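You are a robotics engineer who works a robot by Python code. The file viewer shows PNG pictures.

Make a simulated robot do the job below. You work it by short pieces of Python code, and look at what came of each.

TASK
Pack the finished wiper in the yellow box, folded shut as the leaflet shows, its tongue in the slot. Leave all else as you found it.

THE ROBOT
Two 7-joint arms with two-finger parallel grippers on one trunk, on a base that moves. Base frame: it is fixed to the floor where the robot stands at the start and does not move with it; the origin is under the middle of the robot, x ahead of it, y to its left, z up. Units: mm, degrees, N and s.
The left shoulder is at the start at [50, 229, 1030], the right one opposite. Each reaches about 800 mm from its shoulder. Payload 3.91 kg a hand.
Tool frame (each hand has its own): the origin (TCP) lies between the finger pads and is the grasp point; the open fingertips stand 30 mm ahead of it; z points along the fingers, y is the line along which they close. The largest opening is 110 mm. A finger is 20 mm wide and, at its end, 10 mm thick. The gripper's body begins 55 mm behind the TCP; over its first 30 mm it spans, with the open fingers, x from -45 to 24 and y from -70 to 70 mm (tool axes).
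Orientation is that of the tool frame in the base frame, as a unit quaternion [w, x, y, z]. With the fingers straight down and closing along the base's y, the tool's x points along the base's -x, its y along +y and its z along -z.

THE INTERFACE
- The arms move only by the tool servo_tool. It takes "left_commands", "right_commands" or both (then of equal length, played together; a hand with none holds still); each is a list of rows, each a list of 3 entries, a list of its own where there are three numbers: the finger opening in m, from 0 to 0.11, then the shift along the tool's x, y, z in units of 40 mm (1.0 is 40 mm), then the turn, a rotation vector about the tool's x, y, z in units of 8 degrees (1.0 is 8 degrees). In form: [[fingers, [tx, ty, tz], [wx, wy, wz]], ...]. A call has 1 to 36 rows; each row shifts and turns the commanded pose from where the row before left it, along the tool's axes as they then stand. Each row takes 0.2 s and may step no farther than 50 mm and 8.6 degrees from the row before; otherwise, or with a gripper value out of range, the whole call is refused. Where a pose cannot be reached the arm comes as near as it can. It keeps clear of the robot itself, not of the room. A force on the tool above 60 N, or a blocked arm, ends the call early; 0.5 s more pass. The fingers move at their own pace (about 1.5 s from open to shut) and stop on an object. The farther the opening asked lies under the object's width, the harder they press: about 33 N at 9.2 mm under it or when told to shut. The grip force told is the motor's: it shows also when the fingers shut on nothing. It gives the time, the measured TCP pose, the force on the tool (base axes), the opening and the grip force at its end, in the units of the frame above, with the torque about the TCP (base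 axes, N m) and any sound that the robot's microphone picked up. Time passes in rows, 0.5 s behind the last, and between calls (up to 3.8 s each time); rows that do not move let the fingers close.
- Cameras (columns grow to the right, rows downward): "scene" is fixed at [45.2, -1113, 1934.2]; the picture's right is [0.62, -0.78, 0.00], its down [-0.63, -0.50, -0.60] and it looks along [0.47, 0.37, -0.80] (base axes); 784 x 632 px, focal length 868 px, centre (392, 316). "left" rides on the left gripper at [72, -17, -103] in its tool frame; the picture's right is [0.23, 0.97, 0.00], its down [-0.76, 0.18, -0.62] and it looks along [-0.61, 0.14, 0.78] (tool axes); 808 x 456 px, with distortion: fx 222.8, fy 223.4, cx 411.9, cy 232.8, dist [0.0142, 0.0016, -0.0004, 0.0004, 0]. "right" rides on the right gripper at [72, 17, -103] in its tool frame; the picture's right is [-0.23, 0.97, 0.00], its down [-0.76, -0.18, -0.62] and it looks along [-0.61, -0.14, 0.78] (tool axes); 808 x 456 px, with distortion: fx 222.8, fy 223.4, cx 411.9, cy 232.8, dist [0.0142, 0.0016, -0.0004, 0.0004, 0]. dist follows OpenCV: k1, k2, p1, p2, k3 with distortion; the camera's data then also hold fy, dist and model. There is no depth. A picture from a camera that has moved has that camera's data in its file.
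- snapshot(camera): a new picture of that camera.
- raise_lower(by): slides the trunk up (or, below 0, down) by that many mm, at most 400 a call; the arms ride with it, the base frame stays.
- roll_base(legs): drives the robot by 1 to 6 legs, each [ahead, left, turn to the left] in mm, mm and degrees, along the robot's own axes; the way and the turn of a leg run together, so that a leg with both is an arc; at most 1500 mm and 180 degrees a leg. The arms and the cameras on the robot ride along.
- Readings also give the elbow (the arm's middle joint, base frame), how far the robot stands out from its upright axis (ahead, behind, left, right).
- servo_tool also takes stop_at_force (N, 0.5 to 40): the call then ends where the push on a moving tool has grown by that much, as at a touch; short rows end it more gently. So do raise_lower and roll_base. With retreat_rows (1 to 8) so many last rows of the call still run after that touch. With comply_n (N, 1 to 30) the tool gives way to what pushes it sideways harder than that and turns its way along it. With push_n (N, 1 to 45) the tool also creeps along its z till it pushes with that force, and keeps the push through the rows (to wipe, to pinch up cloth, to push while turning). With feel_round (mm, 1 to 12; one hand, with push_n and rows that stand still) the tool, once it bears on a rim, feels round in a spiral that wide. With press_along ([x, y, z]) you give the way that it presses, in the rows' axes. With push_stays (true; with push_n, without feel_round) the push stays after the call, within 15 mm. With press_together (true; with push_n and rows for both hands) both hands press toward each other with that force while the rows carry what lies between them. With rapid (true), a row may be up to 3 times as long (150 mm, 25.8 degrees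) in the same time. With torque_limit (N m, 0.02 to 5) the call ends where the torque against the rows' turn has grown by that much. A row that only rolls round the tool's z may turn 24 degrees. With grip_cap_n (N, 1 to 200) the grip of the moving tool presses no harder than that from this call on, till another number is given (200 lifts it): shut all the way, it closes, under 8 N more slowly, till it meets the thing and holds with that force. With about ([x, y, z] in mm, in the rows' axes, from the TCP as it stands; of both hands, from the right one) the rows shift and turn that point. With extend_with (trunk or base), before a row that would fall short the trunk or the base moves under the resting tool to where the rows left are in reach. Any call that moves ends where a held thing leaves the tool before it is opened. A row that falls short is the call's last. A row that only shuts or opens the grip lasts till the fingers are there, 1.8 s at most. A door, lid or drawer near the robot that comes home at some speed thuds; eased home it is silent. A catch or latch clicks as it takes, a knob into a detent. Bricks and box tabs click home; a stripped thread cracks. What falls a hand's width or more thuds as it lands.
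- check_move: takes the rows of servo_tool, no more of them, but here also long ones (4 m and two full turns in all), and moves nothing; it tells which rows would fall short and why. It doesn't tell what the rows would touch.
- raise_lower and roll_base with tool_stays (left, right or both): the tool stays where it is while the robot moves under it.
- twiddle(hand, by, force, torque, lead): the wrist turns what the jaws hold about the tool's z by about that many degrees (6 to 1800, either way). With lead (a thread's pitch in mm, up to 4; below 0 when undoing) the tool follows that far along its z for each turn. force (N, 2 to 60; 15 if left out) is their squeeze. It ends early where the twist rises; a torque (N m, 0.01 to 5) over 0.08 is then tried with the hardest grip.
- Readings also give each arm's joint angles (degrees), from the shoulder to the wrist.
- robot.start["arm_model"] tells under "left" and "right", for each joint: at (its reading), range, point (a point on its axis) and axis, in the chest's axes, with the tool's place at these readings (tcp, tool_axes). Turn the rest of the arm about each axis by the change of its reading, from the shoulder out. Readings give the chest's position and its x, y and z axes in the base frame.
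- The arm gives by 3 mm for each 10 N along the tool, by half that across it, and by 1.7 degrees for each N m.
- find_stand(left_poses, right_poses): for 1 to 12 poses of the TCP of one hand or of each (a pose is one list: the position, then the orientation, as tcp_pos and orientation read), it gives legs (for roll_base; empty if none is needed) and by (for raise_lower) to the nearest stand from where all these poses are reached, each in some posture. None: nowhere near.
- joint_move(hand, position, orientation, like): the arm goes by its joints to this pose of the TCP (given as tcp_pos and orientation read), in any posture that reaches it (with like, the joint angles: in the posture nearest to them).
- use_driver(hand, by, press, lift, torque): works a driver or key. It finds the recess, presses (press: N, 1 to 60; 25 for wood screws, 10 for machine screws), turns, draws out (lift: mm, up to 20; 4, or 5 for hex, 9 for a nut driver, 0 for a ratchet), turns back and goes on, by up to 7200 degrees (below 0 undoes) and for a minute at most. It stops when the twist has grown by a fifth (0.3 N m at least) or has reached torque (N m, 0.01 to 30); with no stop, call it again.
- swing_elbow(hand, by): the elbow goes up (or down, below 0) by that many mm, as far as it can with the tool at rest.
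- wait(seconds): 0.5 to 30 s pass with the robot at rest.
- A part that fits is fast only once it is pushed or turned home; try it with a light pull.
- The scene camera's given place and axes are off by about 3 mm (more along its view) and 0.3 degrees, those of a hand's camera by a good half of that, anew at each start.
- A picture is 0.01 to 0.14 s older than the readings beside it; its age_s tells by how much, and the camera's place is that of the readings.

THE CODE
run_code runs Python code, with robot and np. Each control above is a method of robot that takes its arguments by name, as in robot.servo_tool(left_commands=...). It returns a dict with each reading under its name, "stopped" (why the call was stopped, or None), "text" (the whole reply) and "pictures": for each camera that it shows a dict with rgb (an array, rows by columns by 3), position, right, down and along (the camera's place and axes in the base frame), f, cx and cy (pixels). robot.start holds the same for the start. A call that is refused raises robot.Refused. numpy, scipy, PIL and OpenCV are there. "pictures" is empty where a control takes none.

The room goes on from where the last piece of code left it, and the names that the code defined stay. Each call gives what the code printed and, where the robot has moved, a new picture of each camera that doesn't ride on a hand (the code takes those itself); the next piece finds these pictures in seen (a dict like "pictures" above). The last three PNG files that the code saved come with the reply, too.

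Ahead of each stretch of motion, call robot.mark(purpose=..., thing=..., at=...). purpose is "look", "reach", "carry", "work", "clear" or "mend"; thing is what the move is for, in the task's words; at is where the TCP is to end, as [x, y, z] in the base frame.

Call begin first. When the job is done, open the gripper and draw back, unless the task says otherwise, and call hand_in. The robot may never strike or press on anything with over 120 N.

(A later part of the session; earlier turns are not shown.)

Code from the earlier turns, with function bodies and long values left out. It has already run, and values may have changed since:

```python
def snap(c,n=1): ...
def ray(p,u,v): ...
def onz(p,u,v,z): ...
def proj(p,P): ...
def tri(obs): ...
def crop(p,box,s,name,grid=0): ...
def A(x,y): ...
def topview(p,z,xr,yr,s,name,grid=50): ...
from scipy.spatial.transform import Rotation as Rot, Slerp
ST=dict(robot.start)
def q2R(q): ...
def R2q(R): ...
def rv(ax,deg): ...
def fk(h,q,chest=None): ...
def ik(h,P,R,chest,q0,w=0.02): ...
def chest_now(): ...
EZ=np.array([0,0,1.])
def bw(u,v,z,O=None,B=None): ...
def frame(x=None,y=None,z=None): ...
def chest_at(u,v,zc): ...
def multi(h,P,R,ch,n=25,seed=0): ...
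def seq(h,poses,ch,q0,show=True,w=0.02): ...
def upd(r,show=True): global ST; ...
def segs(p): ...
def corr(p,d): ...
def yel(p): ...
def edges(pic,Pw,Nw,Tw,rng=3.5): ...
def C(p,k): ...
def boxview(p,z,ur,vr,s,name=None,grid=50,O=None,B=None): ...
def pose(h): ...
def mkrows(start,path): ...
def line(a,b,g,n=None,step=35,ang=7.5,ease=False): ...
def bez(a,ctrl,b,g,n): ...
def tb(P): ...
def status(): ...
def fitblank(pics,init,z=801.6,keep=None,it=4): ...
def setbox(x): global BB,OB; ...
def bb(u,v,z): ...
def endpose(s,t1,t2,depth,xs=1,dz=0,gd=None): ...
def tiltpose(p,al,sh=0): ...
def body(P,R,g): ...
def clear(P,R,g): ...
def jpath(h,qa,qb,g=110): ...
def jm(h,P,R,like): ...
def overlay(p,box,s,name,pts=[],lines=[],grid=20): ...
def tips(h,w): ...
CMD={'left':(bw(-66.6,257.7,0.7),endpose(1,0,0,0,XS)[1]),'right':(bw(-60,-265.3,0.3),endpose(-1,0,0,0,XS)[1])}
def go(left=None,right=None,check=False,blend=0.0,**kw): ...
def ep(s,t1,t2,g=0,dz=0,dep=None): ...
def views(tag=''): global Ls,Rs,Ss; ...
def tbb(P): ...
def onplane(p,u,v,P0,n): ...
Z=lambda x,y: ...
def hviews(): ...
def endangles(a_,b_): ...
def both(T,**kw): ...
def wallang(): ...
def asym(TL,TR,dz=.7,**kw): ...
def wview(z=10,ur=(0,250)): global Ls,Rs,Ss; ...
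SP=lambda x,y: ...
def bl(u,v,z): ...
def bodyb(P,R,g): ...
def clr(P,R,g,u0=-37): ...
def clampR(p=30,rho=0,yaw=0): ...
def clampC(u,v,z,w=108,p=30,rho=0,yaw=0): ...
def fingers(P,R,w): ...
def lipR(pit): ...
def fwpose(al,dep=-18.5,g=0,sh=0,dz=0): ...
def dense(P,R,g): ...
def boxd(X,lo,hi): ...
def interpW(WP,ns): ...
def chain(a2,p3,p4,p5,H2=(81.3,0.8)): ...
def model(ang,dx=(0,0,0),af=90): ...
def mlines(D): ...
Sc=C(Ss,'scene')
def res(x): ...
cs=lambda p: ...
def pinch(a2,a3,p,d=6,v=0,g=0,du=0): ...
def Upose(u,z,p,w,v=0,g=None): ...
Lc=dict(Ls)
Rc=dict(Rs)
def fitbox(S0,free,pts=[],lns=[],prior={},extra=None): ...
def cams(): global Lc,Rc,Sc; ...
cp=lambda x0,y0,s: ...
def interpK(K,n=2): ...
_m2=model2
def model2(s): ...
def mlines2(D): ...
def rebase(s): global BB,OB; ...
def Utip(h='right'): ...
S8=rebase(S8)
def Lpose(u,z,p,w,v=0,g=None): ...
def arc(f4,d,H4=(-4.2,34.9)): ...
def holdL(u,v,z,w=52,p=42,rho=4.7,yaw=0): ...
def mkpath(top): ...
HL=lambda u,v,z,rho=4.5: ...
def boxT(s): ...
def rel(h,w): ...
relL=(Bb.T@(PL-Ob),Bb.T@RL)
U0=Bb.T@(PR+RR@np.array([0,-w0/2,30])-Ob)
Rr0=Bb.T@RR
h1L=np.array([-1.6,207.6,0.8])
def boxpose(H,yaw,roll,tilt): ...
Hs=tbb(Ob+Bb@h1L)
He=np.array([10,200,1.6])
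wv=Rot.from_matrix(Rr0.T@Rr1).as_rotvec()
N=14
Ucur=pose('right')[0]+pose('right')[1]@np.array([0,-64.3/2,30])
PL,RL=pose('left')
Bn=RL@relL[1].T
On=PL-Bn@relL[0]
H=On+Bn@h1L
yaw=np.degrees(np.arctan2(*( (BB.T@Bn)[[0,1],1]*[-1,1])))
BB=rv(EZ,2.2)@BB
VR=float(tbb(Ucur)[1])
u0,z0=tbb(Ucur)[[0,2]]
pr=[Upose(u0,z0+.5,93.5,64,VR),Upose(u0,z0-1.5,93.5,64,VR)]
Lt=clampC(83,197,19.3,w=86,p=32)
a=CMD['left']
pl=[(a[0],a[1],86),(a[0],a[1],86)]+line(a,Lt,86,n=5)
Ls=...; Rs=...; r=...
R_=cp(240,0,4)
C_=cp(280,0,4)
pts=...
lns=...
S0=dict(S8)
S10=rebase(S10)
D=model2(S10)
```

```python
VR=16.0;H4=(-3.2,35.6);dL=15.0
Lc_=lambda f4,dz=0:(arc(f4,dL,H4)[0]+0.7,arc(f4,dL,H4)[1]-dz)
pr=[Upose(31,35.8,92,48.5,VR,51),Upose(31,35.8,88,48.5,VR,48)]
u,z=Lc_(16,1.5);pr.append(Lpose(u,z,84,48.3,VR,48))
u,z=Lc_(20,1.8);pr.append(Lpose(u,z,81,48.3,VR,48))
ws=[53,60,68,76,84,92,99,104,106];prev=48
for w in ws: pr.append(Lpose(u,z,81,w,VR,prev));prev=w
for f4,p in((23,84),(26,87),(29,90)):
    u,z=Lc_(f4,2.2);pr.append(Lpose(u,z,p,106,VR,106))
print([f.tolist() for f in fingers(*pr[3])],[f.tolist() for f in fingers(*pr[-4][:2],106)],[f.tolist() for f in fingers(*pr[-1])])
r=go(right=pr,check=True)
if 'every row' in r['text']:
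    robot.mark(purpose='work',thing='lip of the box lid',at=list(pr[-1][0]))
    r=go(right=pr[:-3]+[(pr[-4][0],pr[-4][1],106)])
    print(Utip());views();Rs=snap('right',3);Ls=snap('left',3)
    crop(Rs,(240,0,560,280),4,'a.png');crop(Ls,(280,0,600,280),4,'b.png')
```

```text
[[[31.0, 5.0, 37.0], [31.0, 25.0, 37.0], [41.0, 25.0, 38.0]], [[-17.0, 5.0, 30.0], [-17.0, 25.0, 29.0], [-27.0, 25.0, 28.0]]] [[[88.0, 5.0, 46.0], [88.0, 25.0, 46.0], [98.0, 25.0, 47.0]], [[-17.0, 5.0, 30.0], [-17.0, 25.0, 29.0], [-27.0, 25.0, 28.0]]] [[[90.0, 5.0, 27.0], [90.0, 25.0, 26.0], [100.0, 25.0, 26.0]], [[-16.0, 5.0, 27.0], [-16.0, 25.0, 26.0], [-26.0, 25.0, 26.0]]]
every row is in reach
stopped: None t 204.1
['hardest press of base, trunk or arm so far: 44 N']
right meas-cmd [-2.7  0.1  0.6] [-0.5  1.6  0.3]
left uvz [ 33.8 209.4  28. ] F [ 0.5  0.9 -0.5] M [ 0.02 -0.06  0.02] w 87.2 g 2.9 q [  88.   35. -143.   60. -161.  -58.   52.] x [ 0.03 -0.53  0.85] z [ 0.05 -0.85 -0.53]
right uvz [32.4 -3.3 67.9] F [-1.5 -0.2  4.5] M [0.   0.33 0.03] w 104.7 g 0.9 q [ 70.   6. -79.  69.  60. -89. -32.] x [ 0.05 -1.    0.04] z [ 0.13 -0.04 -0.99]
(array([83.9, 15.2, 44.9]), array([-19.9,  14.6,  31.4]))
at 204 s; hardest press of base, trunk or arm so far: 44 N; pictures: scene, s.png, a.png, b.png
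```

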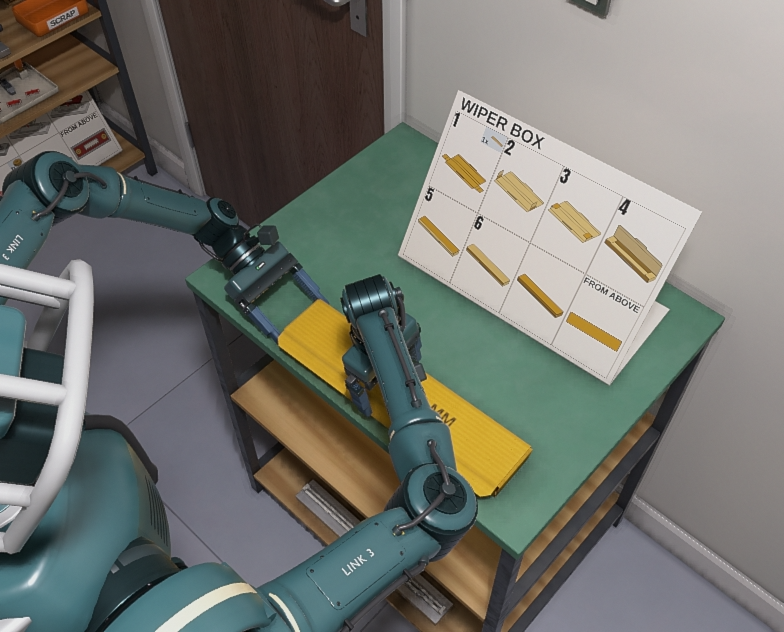

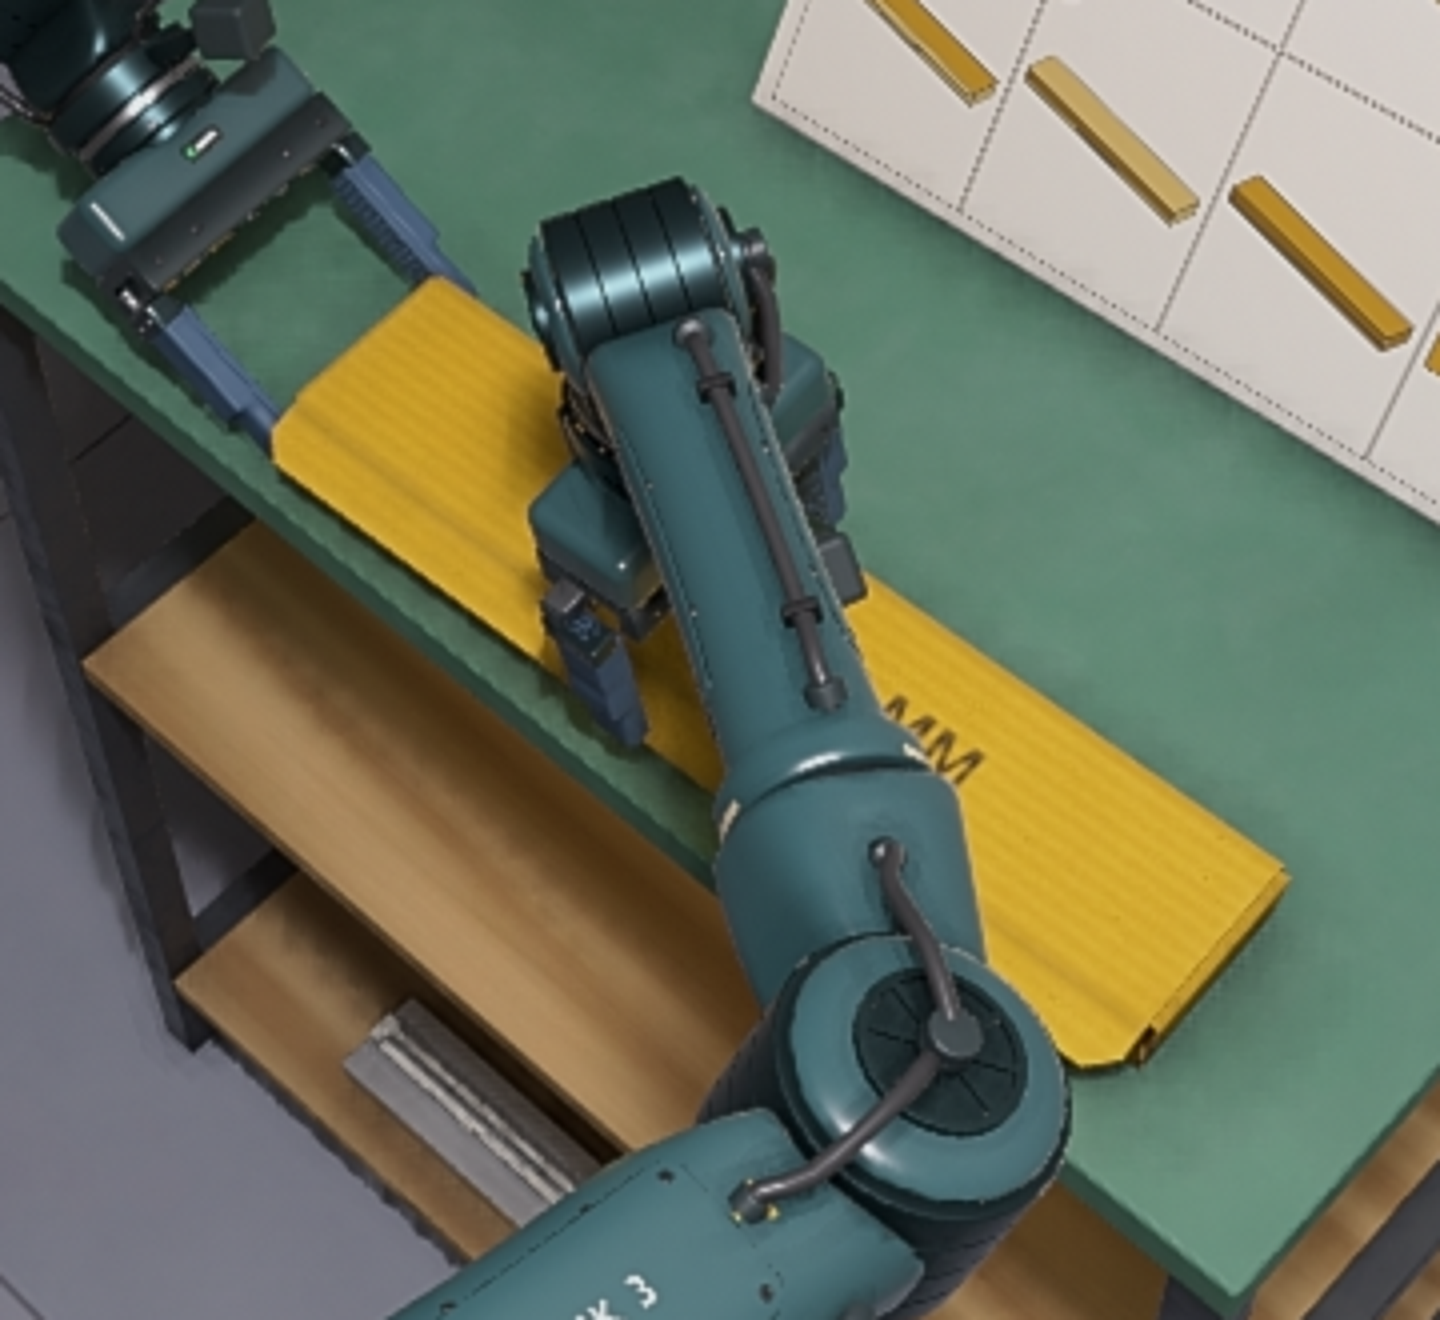

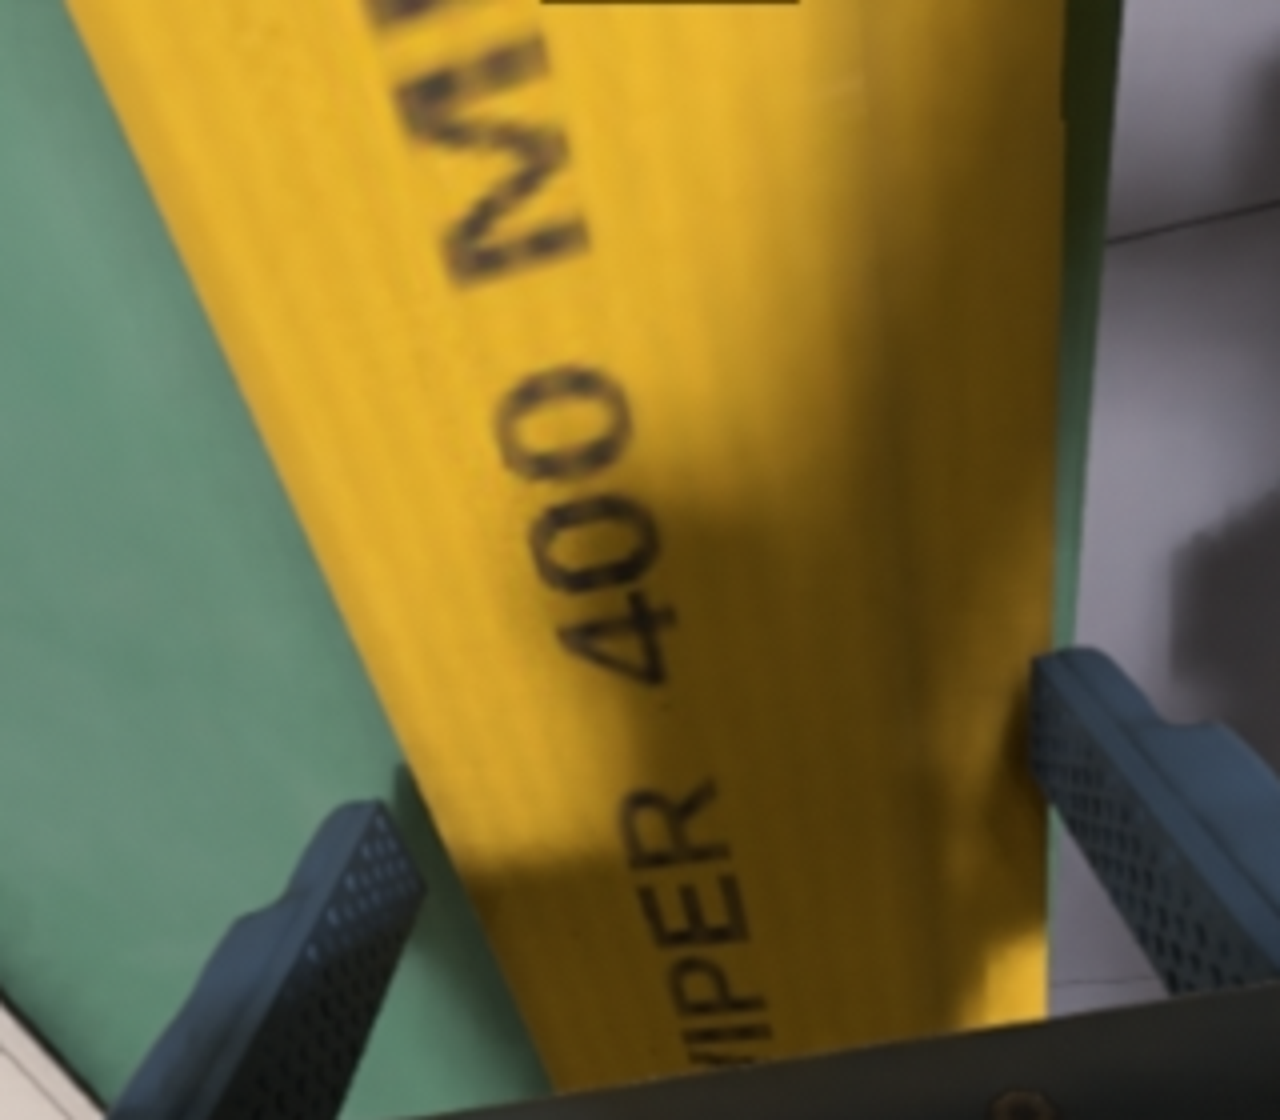

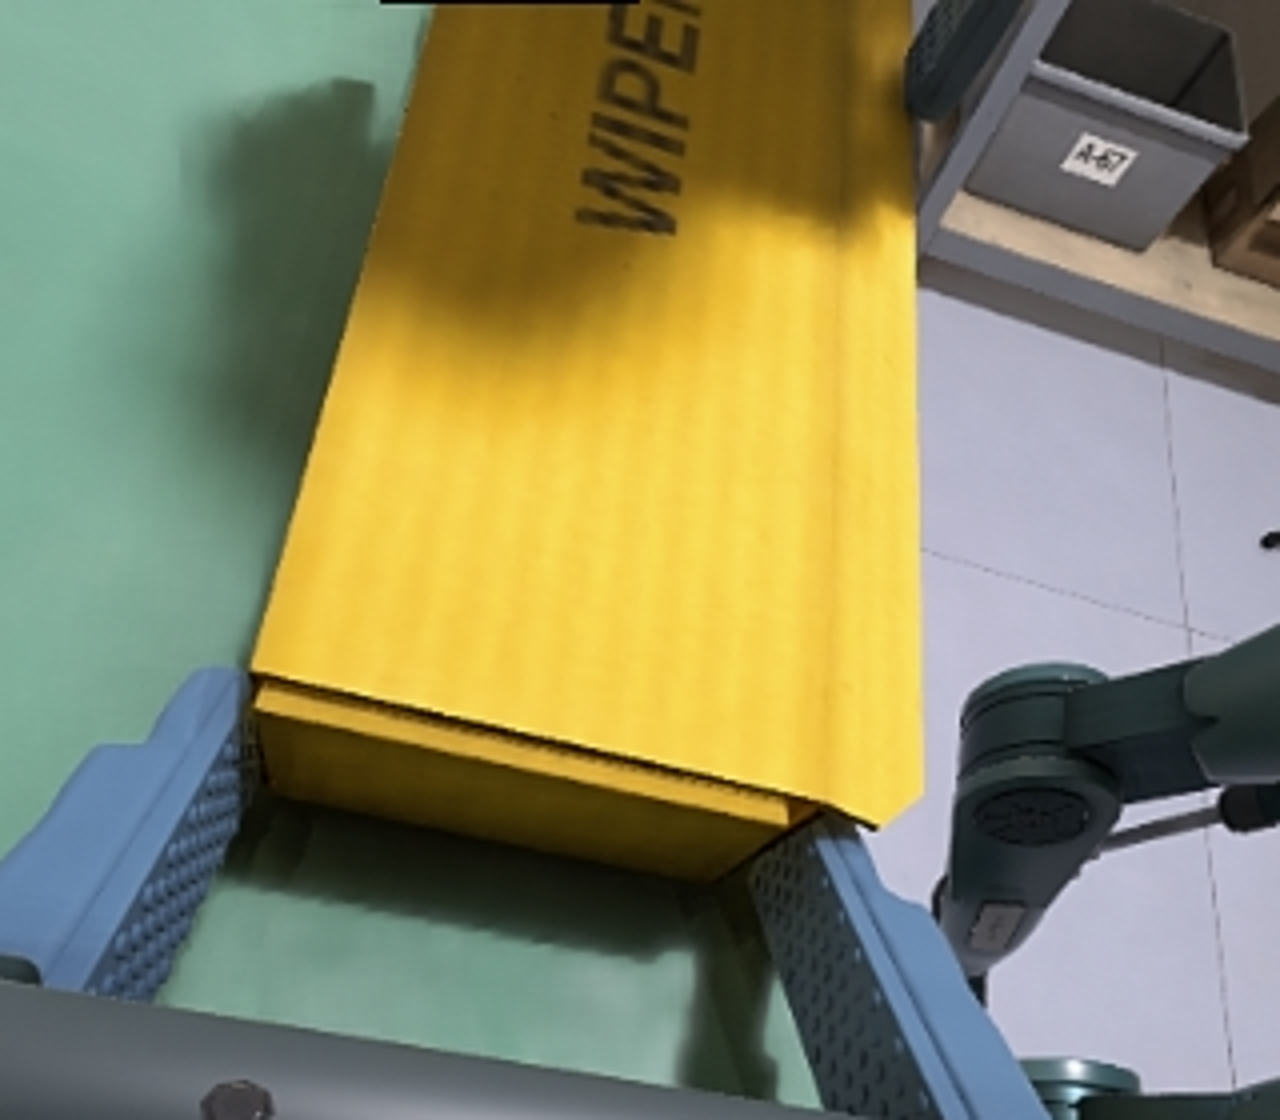

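```python
import inspect
views()
print(S10)
print(Utip())
print(len(pr)); 
for x in pr[-4:]: print(np.round(tbb(x[0]),1), x[2])
```

```text
{'du': 0, 'dv': 0, 'yaw': 0, 'tilt': np.float64(0.3708917447116214), 'dz': np.float64(0.28491888185702097), 'roll': 0, 'a2': np.float64(89.63924658799421), 'p3': np.float64(89.0526512055952), 'p4': np.float64(8.649810356838543), 'p5': 93, 'af': np.float64(86.05611252240539), 'eL': np.float64(82.54490112947944), 'dL': 90, 'eR': np.float64(82.60721492089162), 'dR': 90}
(array([83.9, 15.2, 44.9]), array([-19.9,  14.6,  31.4]))
16
[30.8 16.  67.3] 104
[33.  16.  63.7] 106
[35.  16.  60.3] 106
[37.  16.  56.8] 106
at 204 s; hardest press of base, trunk or arm so far: 44 N; pictures: h.png, s.png
```

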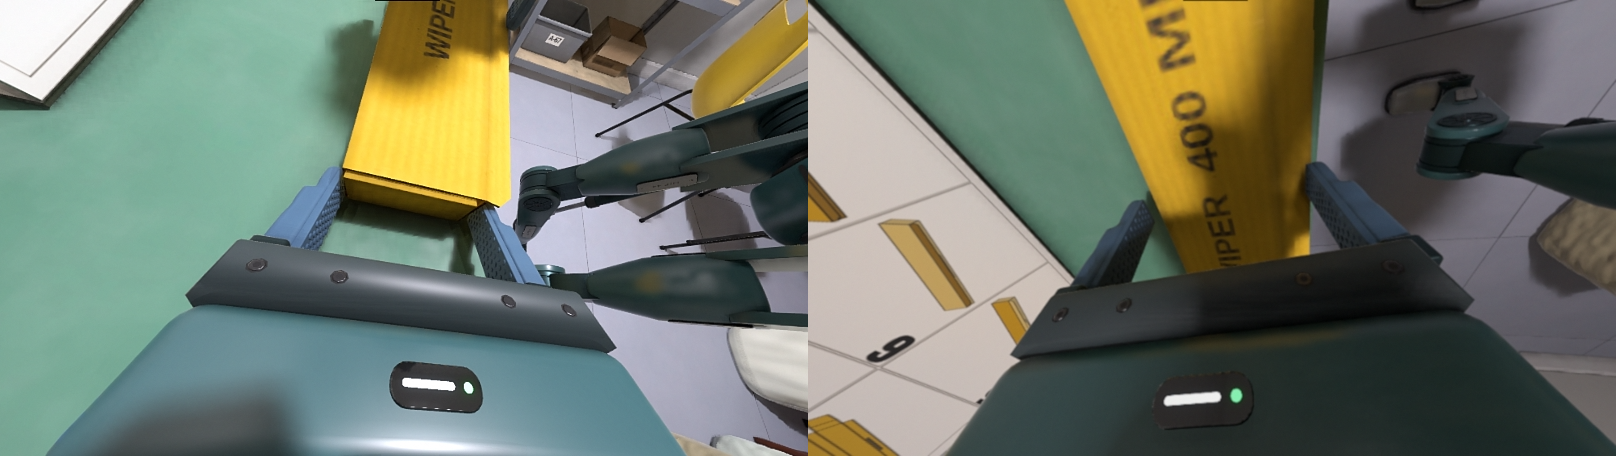

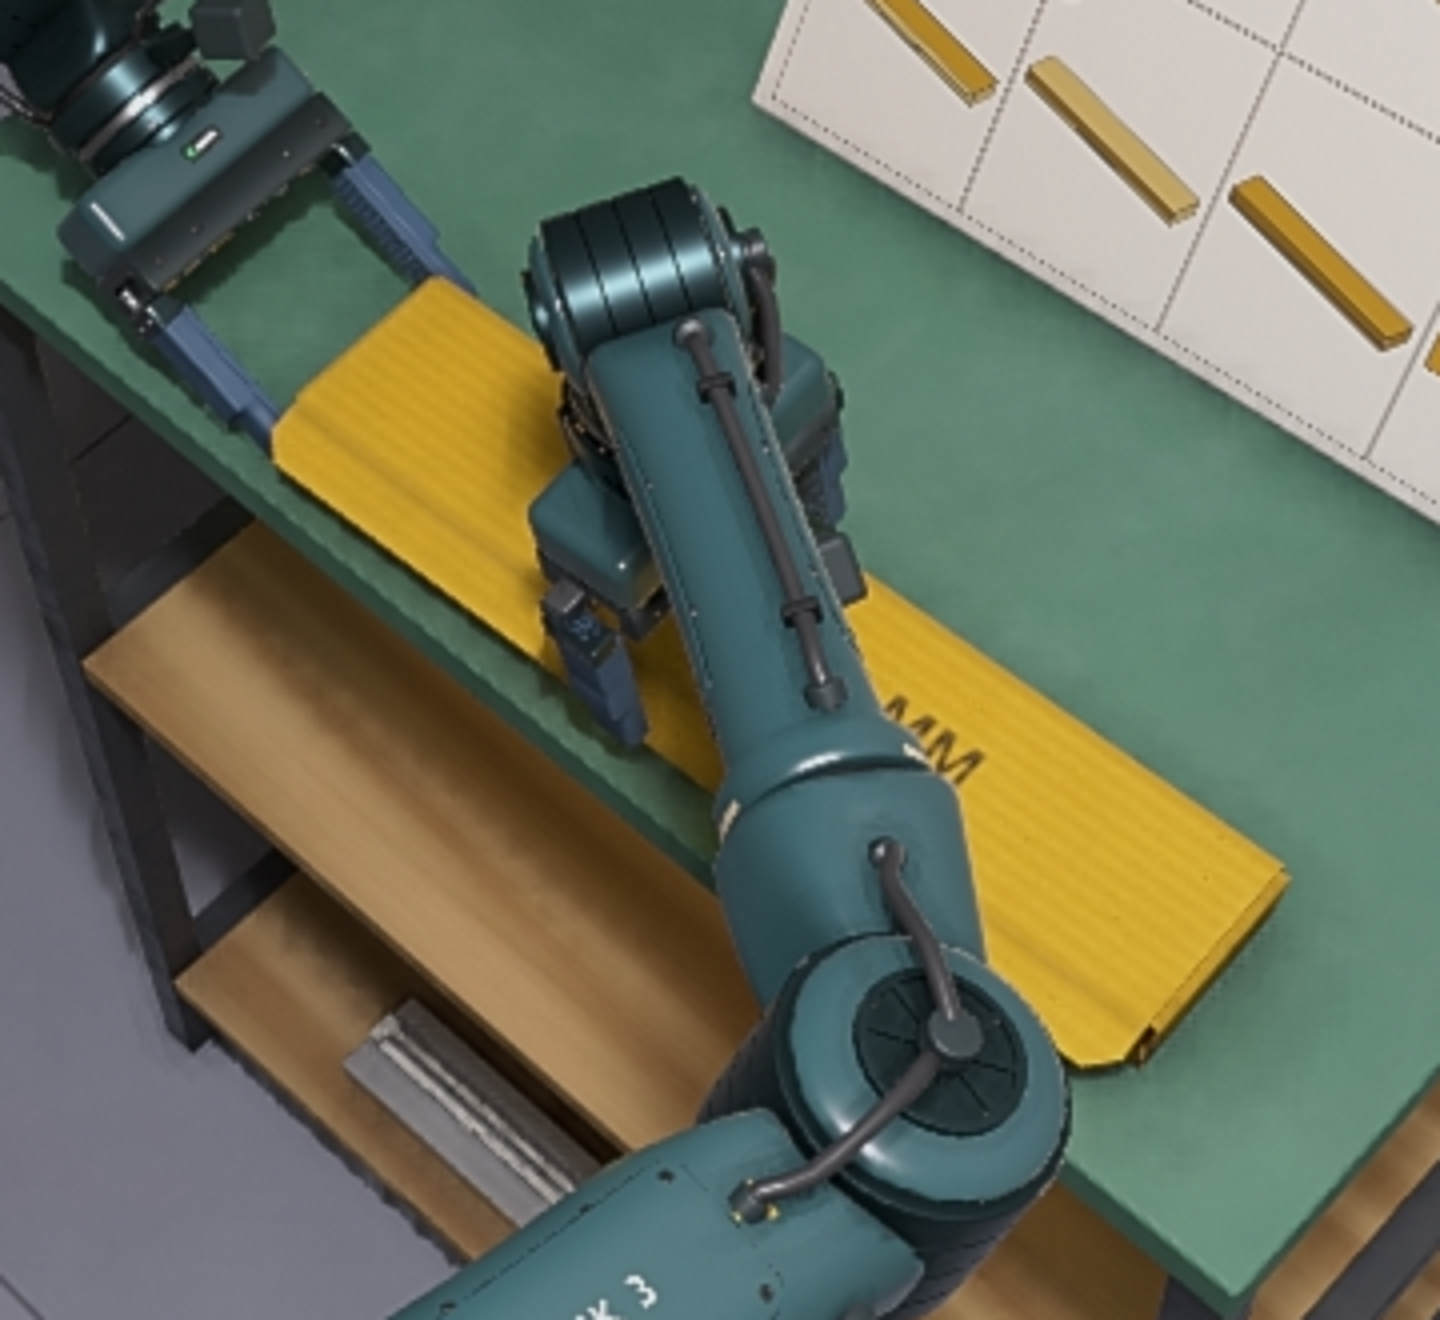

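```python
crop(Rs,(300,110,560,290),6,'r.png')
crop(Ls,(300,110,560,290),6,'l.png')
status()
print(tbb(CMD['right'][0]),tbb(pose('right')[0]))
print(tbb(CMD['left'][0]),tbb(pose('left')[0]))
```

```text
left uvz [ 33.8 209.4  28. ] F [ 0.5  0.9 -0.5] M [ 0.02 -0.06  0.02] w 87.2 g 2.9 q [  88.   35. -143.   60. -161.  -58.   52.] x [ 0.03 -0.53  0.85] z [ 0.05 -0.85 -0.53]
right uvz [32.4 -3.3 67.9] F [-1.5 -0.2  4.5] M [0.   0.33 0.03] w 104.7 g 0.9 q [ 70.   6. -79.  69.  60. -89. -32.] x [ 0.05 -1.    0.04] z [ 0.13 -0.04 -0.99]
[30.79 16.   67.34] [28.1  16.23 67.9 ]
[ 37.76 227.63  26.72] [ 39.33 228.58  28.  ]
at 204 s; hardest press of base, trunk or arm so far: 44 N; pictures: r.png, l.png
```

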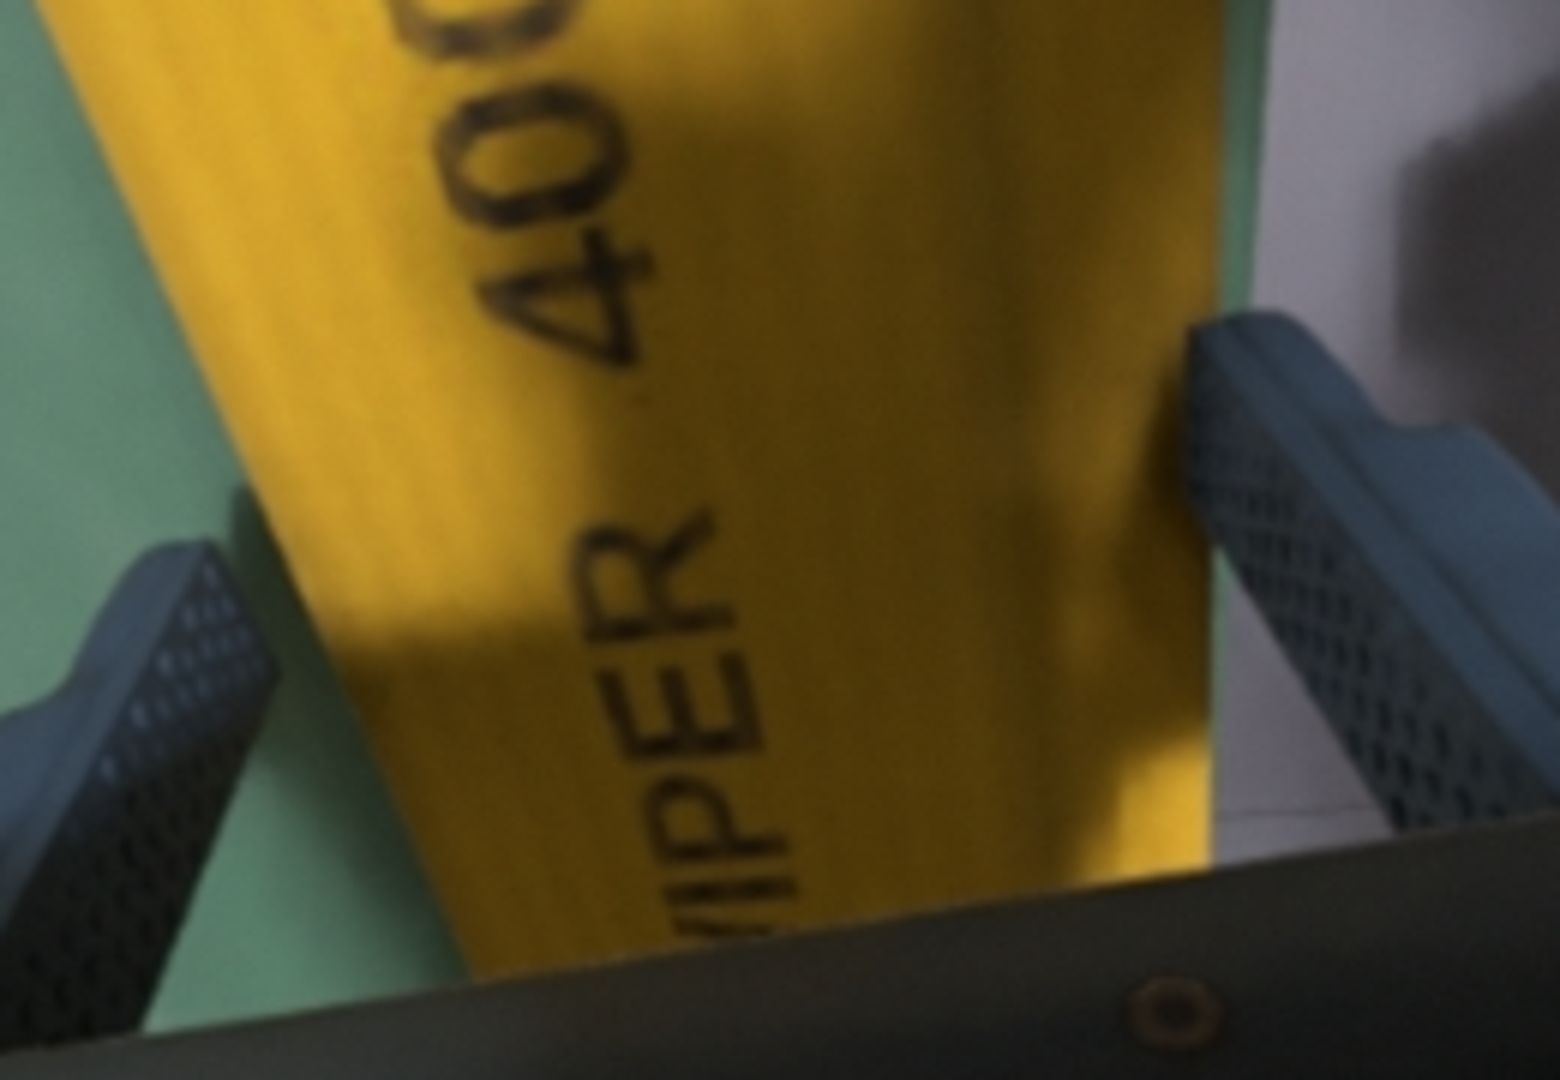

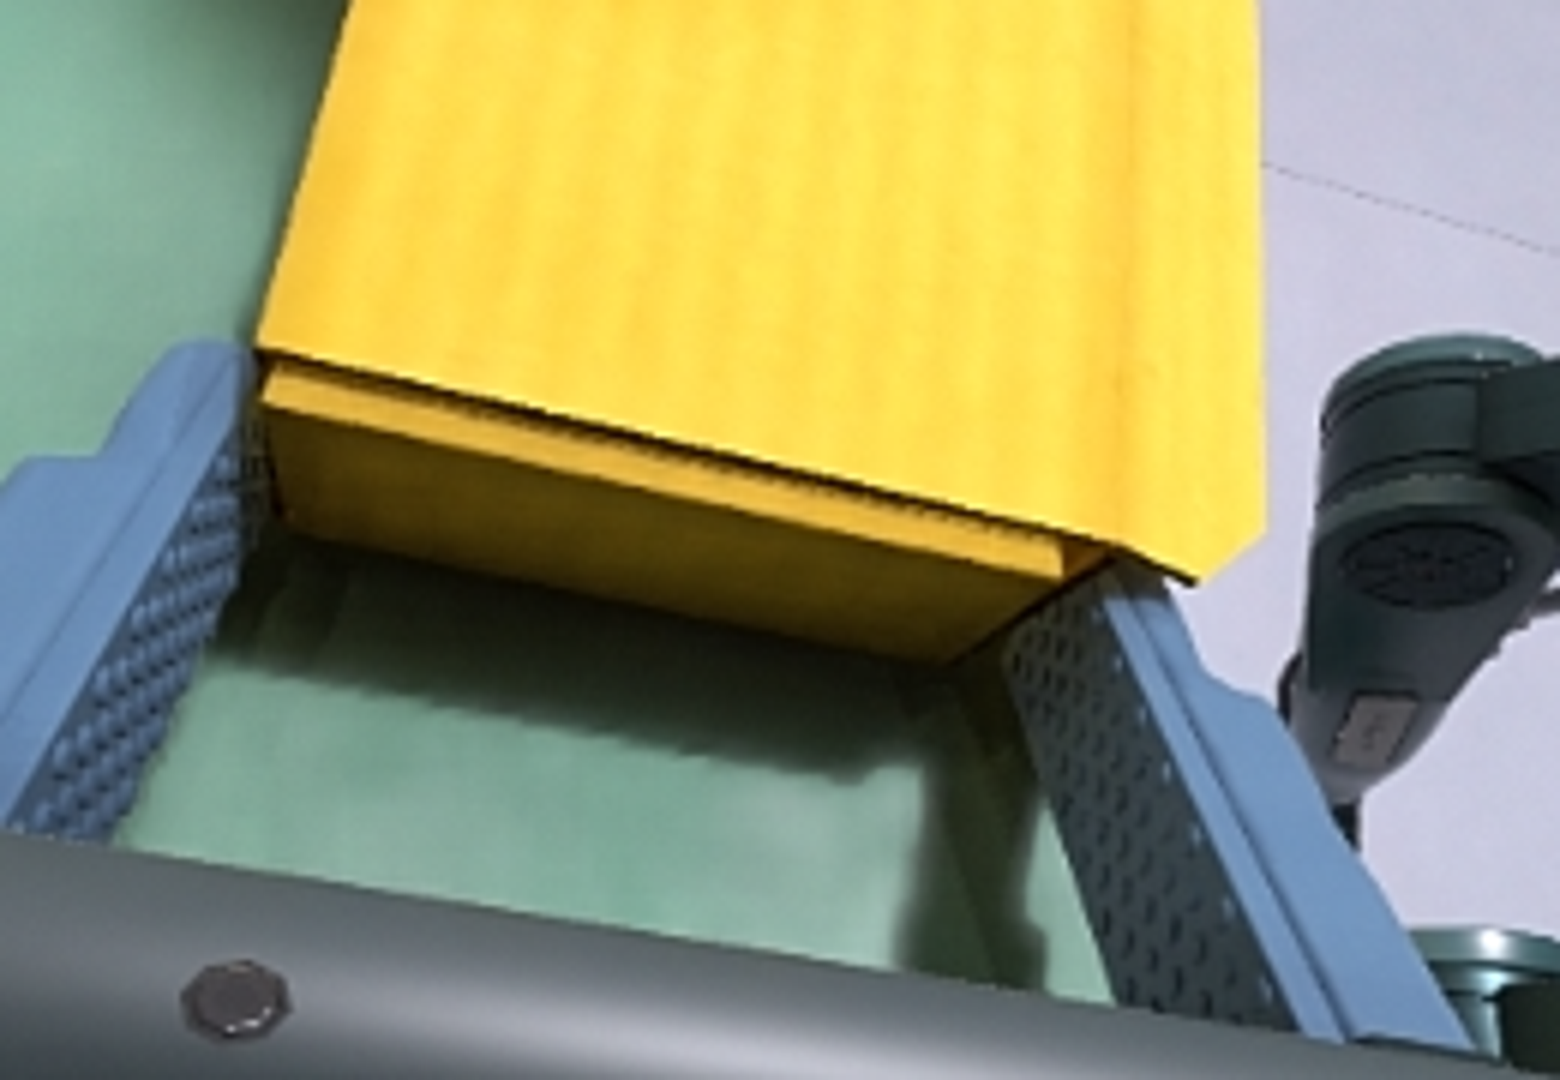

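```python
cams()
f=cp(300,110,6)
def hit(p,uv,z):
    o,d=ray(p,*uv);t=(800+z-o[2])/d[2];return tbb(o+t*d).round(1)
for xy in [(40,0),(180,300),(330,640),(470,970)]: print('back edge',hit(Rc,f(*xy),35.6))
for xy in [(1226,0),(1222,300),(1212,600),(1210,860)]: print('lip edge',hit(Rc,f(*xy),30.0),hit(Rc,f(*xy),28.0))
P,R=pose('right');w=ST['right_width']
for s in(-1,1):
    for x in(10,-10):
        Q=P+R@np.array([x,s*w/2,30]);uv=proj(Rc,Q)[0];print(s,x,tbb(Q).round(1),((uv[0]+.5-300)*6).round(),((uv[1]+.5-110)*6).round())
print('L tip seen',hit(Rc,f(1190,330),31.5),hit(Rc,f(1188,490),31.0))
print('U tip seen',hit(Rc,f(212,545),45.3),hit(Rc,f(278,665),44.5))
print(dL,H4)
```

```text
back edge [ 83.2 -47.3  35.6]
back edge [ 82.7 -18.3  35.6]
back edge [83.2 25.6 35.6]
back edge [84.6 86.1 35.6]
lip edge [-24.2 -24.4  30. ] [-24.5 -24.1  28. ]
lip edge [-24.2   2.7  30. ] [-24.5   3.5  28. ]
lip edge [-23.4  38.2  30. ] [-23.7  39.4  28. ]
lip edge [-23.3  79.1  30. ] [-23.6  81.   28. ]
-1 10 [83.9  5.2 45.4] 226.0 538.0
-1 -10 [83.9 25.2 44.5] 298.0 679.0
1 10 [-19.9   4.6  31.9] 1181.0 332.0
1 -10 [-19.9  24.6  31. ] 1181.0 504.0
L tip seen [-20.9   4.7  31.5] [-20.7  23.   31. ]
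U tip seen [86.   5.9 45.3] [85.7 23.  44.5]
15.0 (-3.2, 35.6)
at 204 s; hardest press of base, trunk or arm so far: 44 N; pictures: none, as the robot has not moved
```

```python
path=[Lpose(Lc_(f)[0]+du,Lc_(f)[1],p,104,VR) for f,p,du in((23,84,0.3),(26,87,0.6),(29,89,0.8))]
for x in path: print(tbb(x[0]).round(1))
robot.mark(purpose='work',thing='lip of the yellow box',at=[float(x) for x in path[-1][0]])
r=go(right=path,stop_at_force=12)
print(Utip())
views();crop(Rs,(300,110,560,290),5,'r.png');crop(Ls,(300,110,560,290),5,'l.png')
```

```text
[32.3 16.  65.7]
[34.6 16.  62.4]
[36.3 16.  59.9]
stopped: None t 205.1
['hardest press of base, trunk or arm so far: 44 N']
right meas-cmd [-2.8 -0.9 -1.2] [-0.1  1.6  0.3]
left uvz [ 34.5 208.3  27.4] F [0.9 0.7 1. ] M [ 0.06 -0.16  0.1 ] w 87.2 g 2.5 q [  88.   35. -143.   59. -161.  -59.   52.] x [ 0.03 -0.52  0.85] z [ 0.05 -0.85 -0.53]
right uvz [37.8 -4.  58.7] F [-2.7 -0.4  4.5] M [0.   0.34 0.03] w 104.8 g 1.3 q [ 70.   2. -77.  57.  66. -91. -40.] x [ 0.05 -1.    0.04] z [-0.01 -0.04 -1.  ]
(array([85.5, 14.4, 28.2]), array([-19.3,  13.8,  29.3]))
at 205 s; hardest press of base, trunk or arm so far: 44 N; pictures: scene, s.png, r.png, l.png
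```

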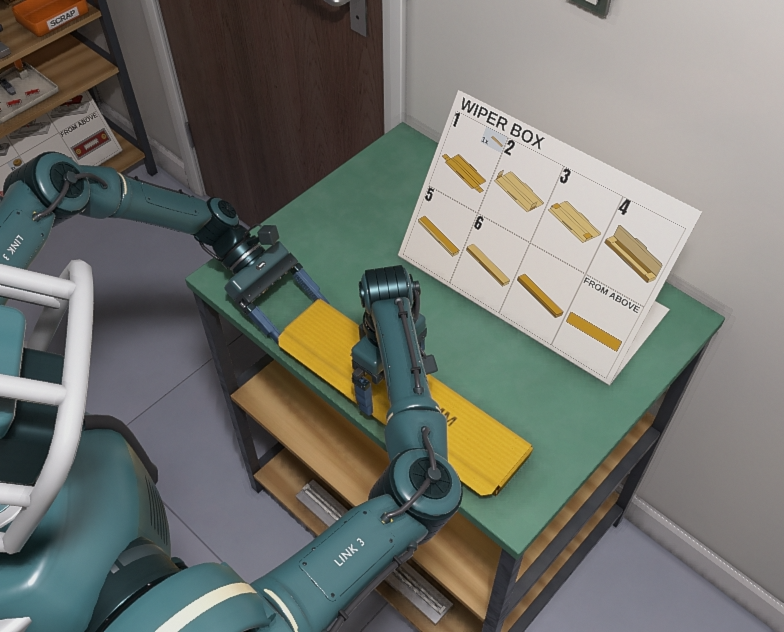

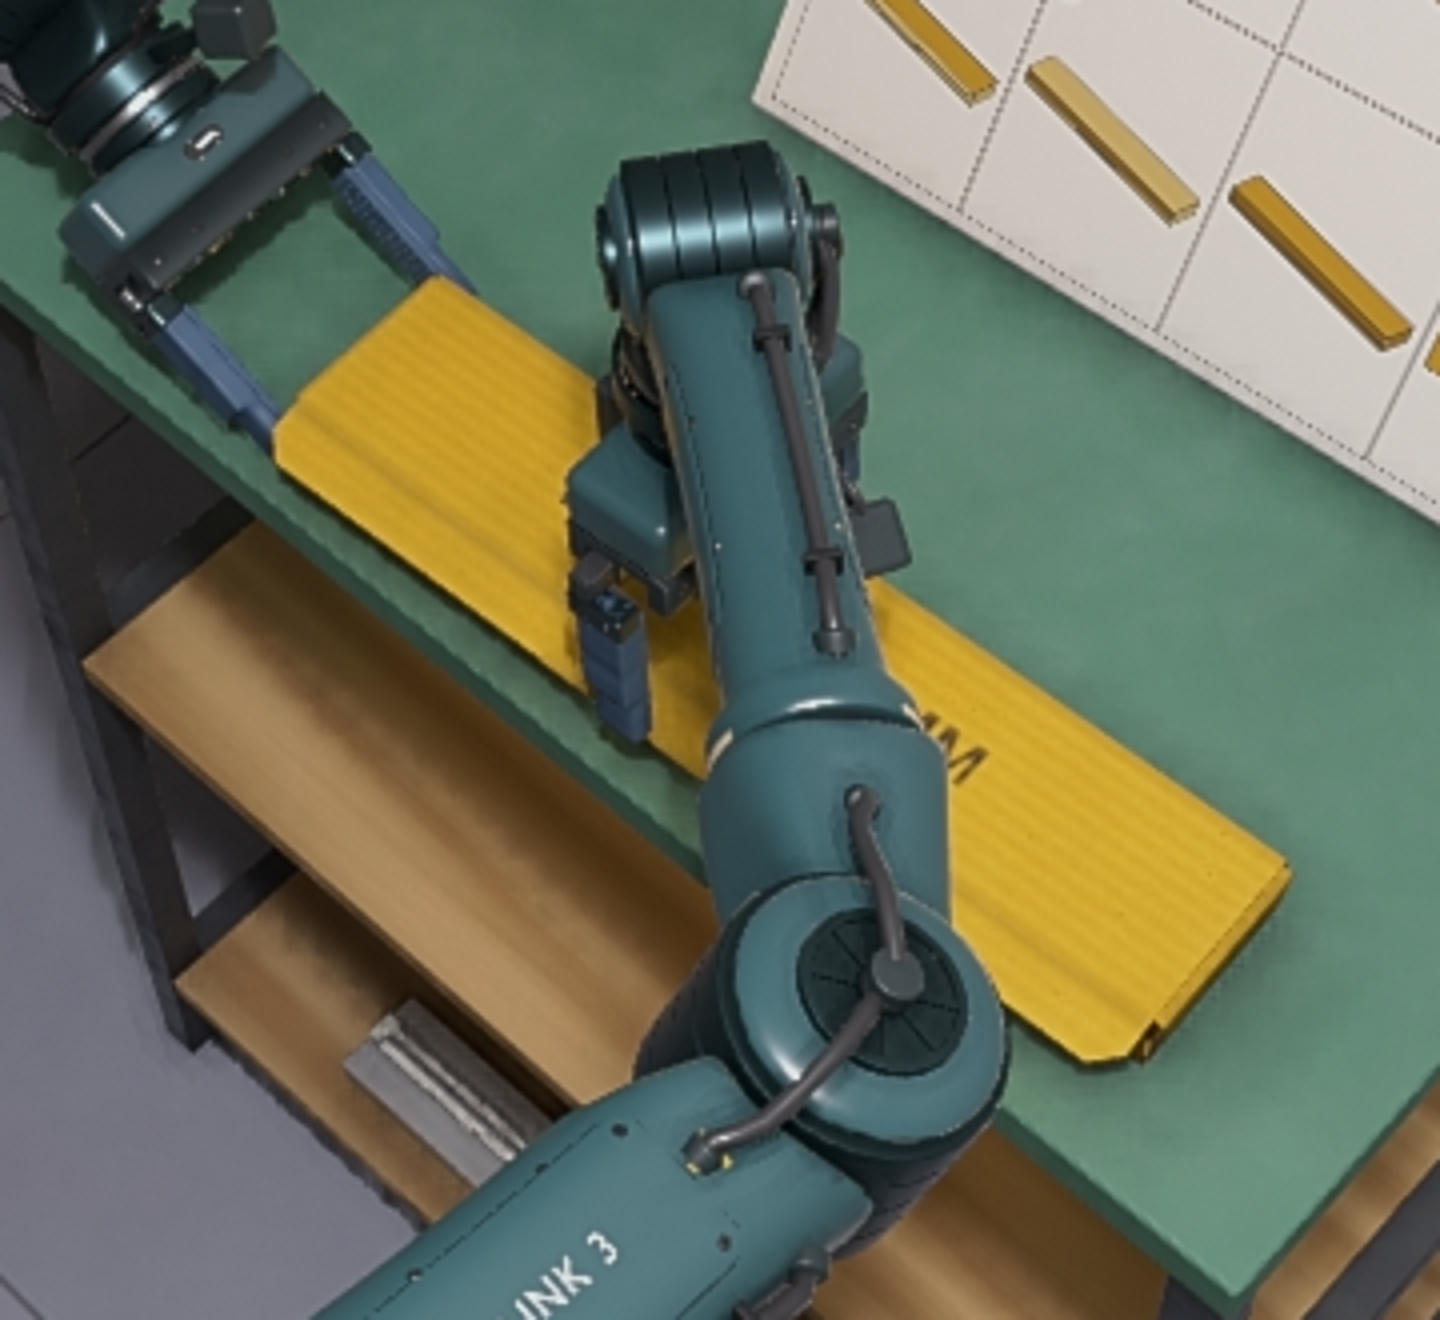

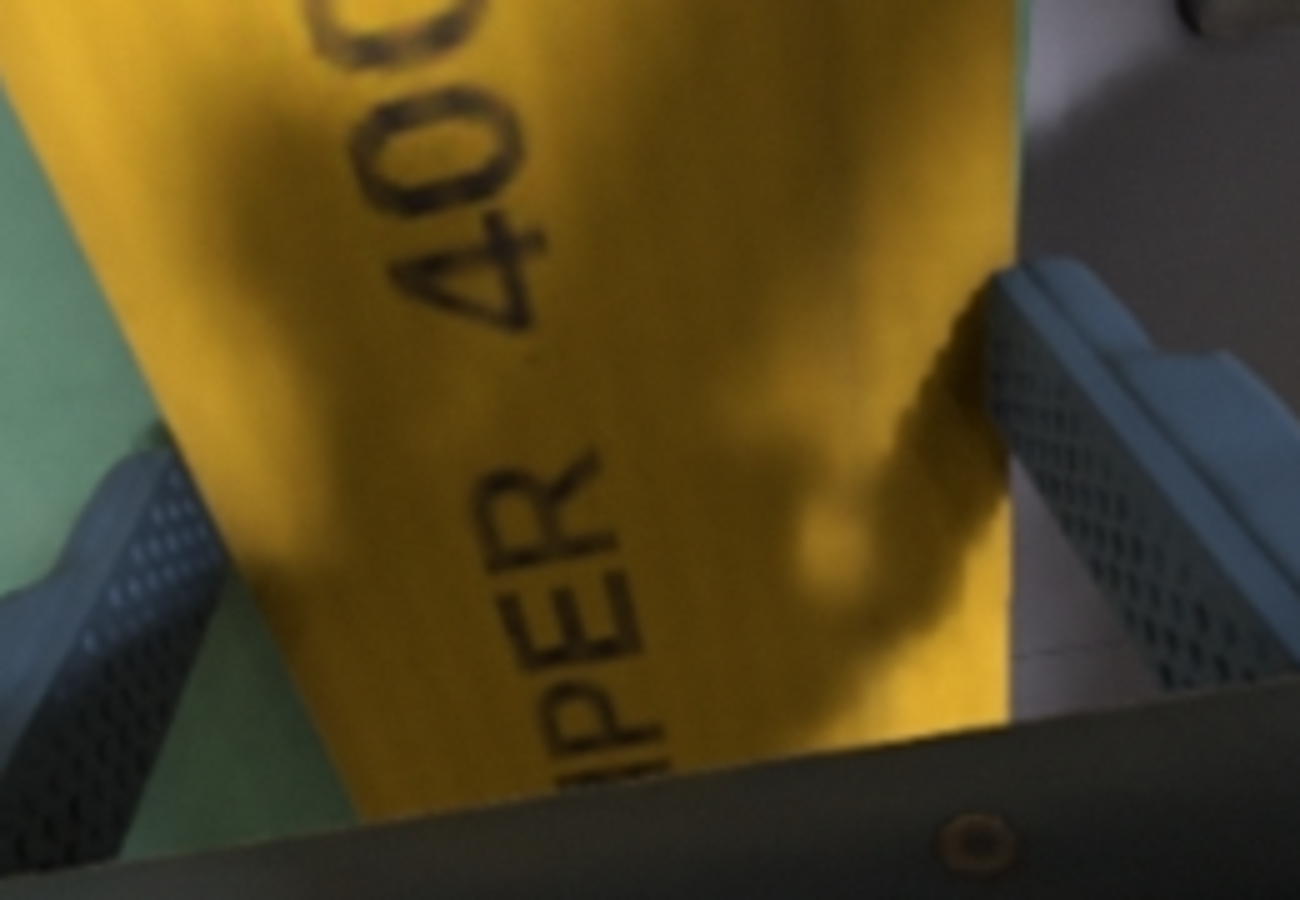

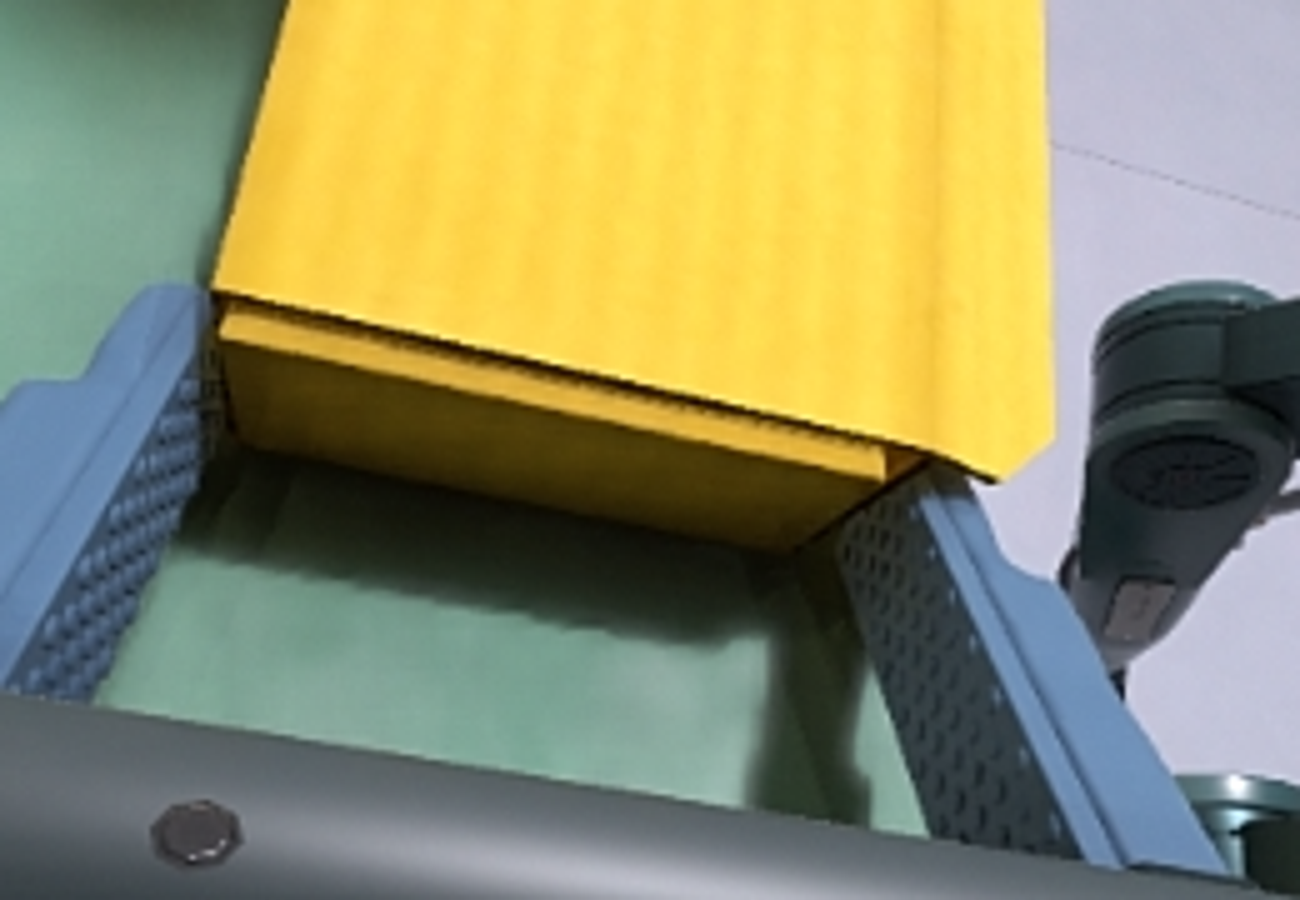

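```python
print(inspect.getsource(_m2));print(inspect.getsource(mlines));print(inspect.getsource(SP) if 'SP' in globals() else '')
D=model2(S10)
cams()
overlay(Lc,(300,110,560,290),6,'l.png',lines=mlines2(D))
overlay(Sc,(440,410,560,520),12,'s2.png',lines=mlines2(D))
```

```text
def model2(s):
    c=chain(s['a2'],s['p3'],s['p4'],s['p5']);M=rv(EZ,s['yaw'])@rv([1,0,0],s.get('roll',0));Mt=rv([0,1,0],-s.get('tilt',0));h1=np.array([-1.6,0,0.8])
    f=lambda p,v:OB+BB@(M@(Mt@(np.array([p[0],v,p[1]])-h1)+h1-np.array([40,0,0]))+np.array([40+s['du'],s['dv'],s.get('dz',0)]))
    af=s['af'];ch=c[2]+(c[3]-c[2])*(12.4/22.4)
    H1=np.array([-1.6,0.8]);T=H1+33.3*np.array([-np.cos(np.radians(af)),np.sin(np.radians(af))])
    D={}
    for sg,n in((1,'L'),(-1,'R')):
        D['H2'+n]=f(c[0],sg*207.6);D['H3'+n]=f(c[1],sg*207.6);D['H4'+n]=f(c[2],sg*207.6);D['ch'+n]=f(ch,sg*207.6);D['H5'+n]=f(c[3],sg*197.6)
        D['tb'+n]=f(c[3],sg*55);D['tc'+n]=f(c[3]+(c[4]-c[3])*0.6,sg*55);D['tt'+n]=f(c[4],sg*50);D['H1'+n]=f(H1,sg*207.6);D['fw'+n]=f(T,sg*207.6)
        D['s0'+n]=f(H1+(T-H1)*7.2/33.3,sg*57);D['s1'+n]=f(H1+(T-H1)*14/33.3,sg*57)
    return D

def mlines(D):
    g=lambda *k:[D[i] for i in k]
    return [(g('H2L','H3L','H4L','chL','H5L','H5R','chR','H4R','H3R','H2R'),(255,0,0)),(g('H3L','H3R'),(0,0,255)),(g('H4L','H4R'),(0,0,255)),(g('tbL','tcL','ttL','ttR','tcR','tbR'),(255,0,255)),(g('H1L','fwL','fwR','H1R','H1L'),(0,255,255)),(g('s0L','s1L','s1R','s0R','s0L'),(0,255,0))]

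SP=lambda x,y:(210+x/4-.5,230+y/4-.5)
at 205 s; hardest press of base, trunk or arm so far: 44 N; pictures: l.png, s2.png
```

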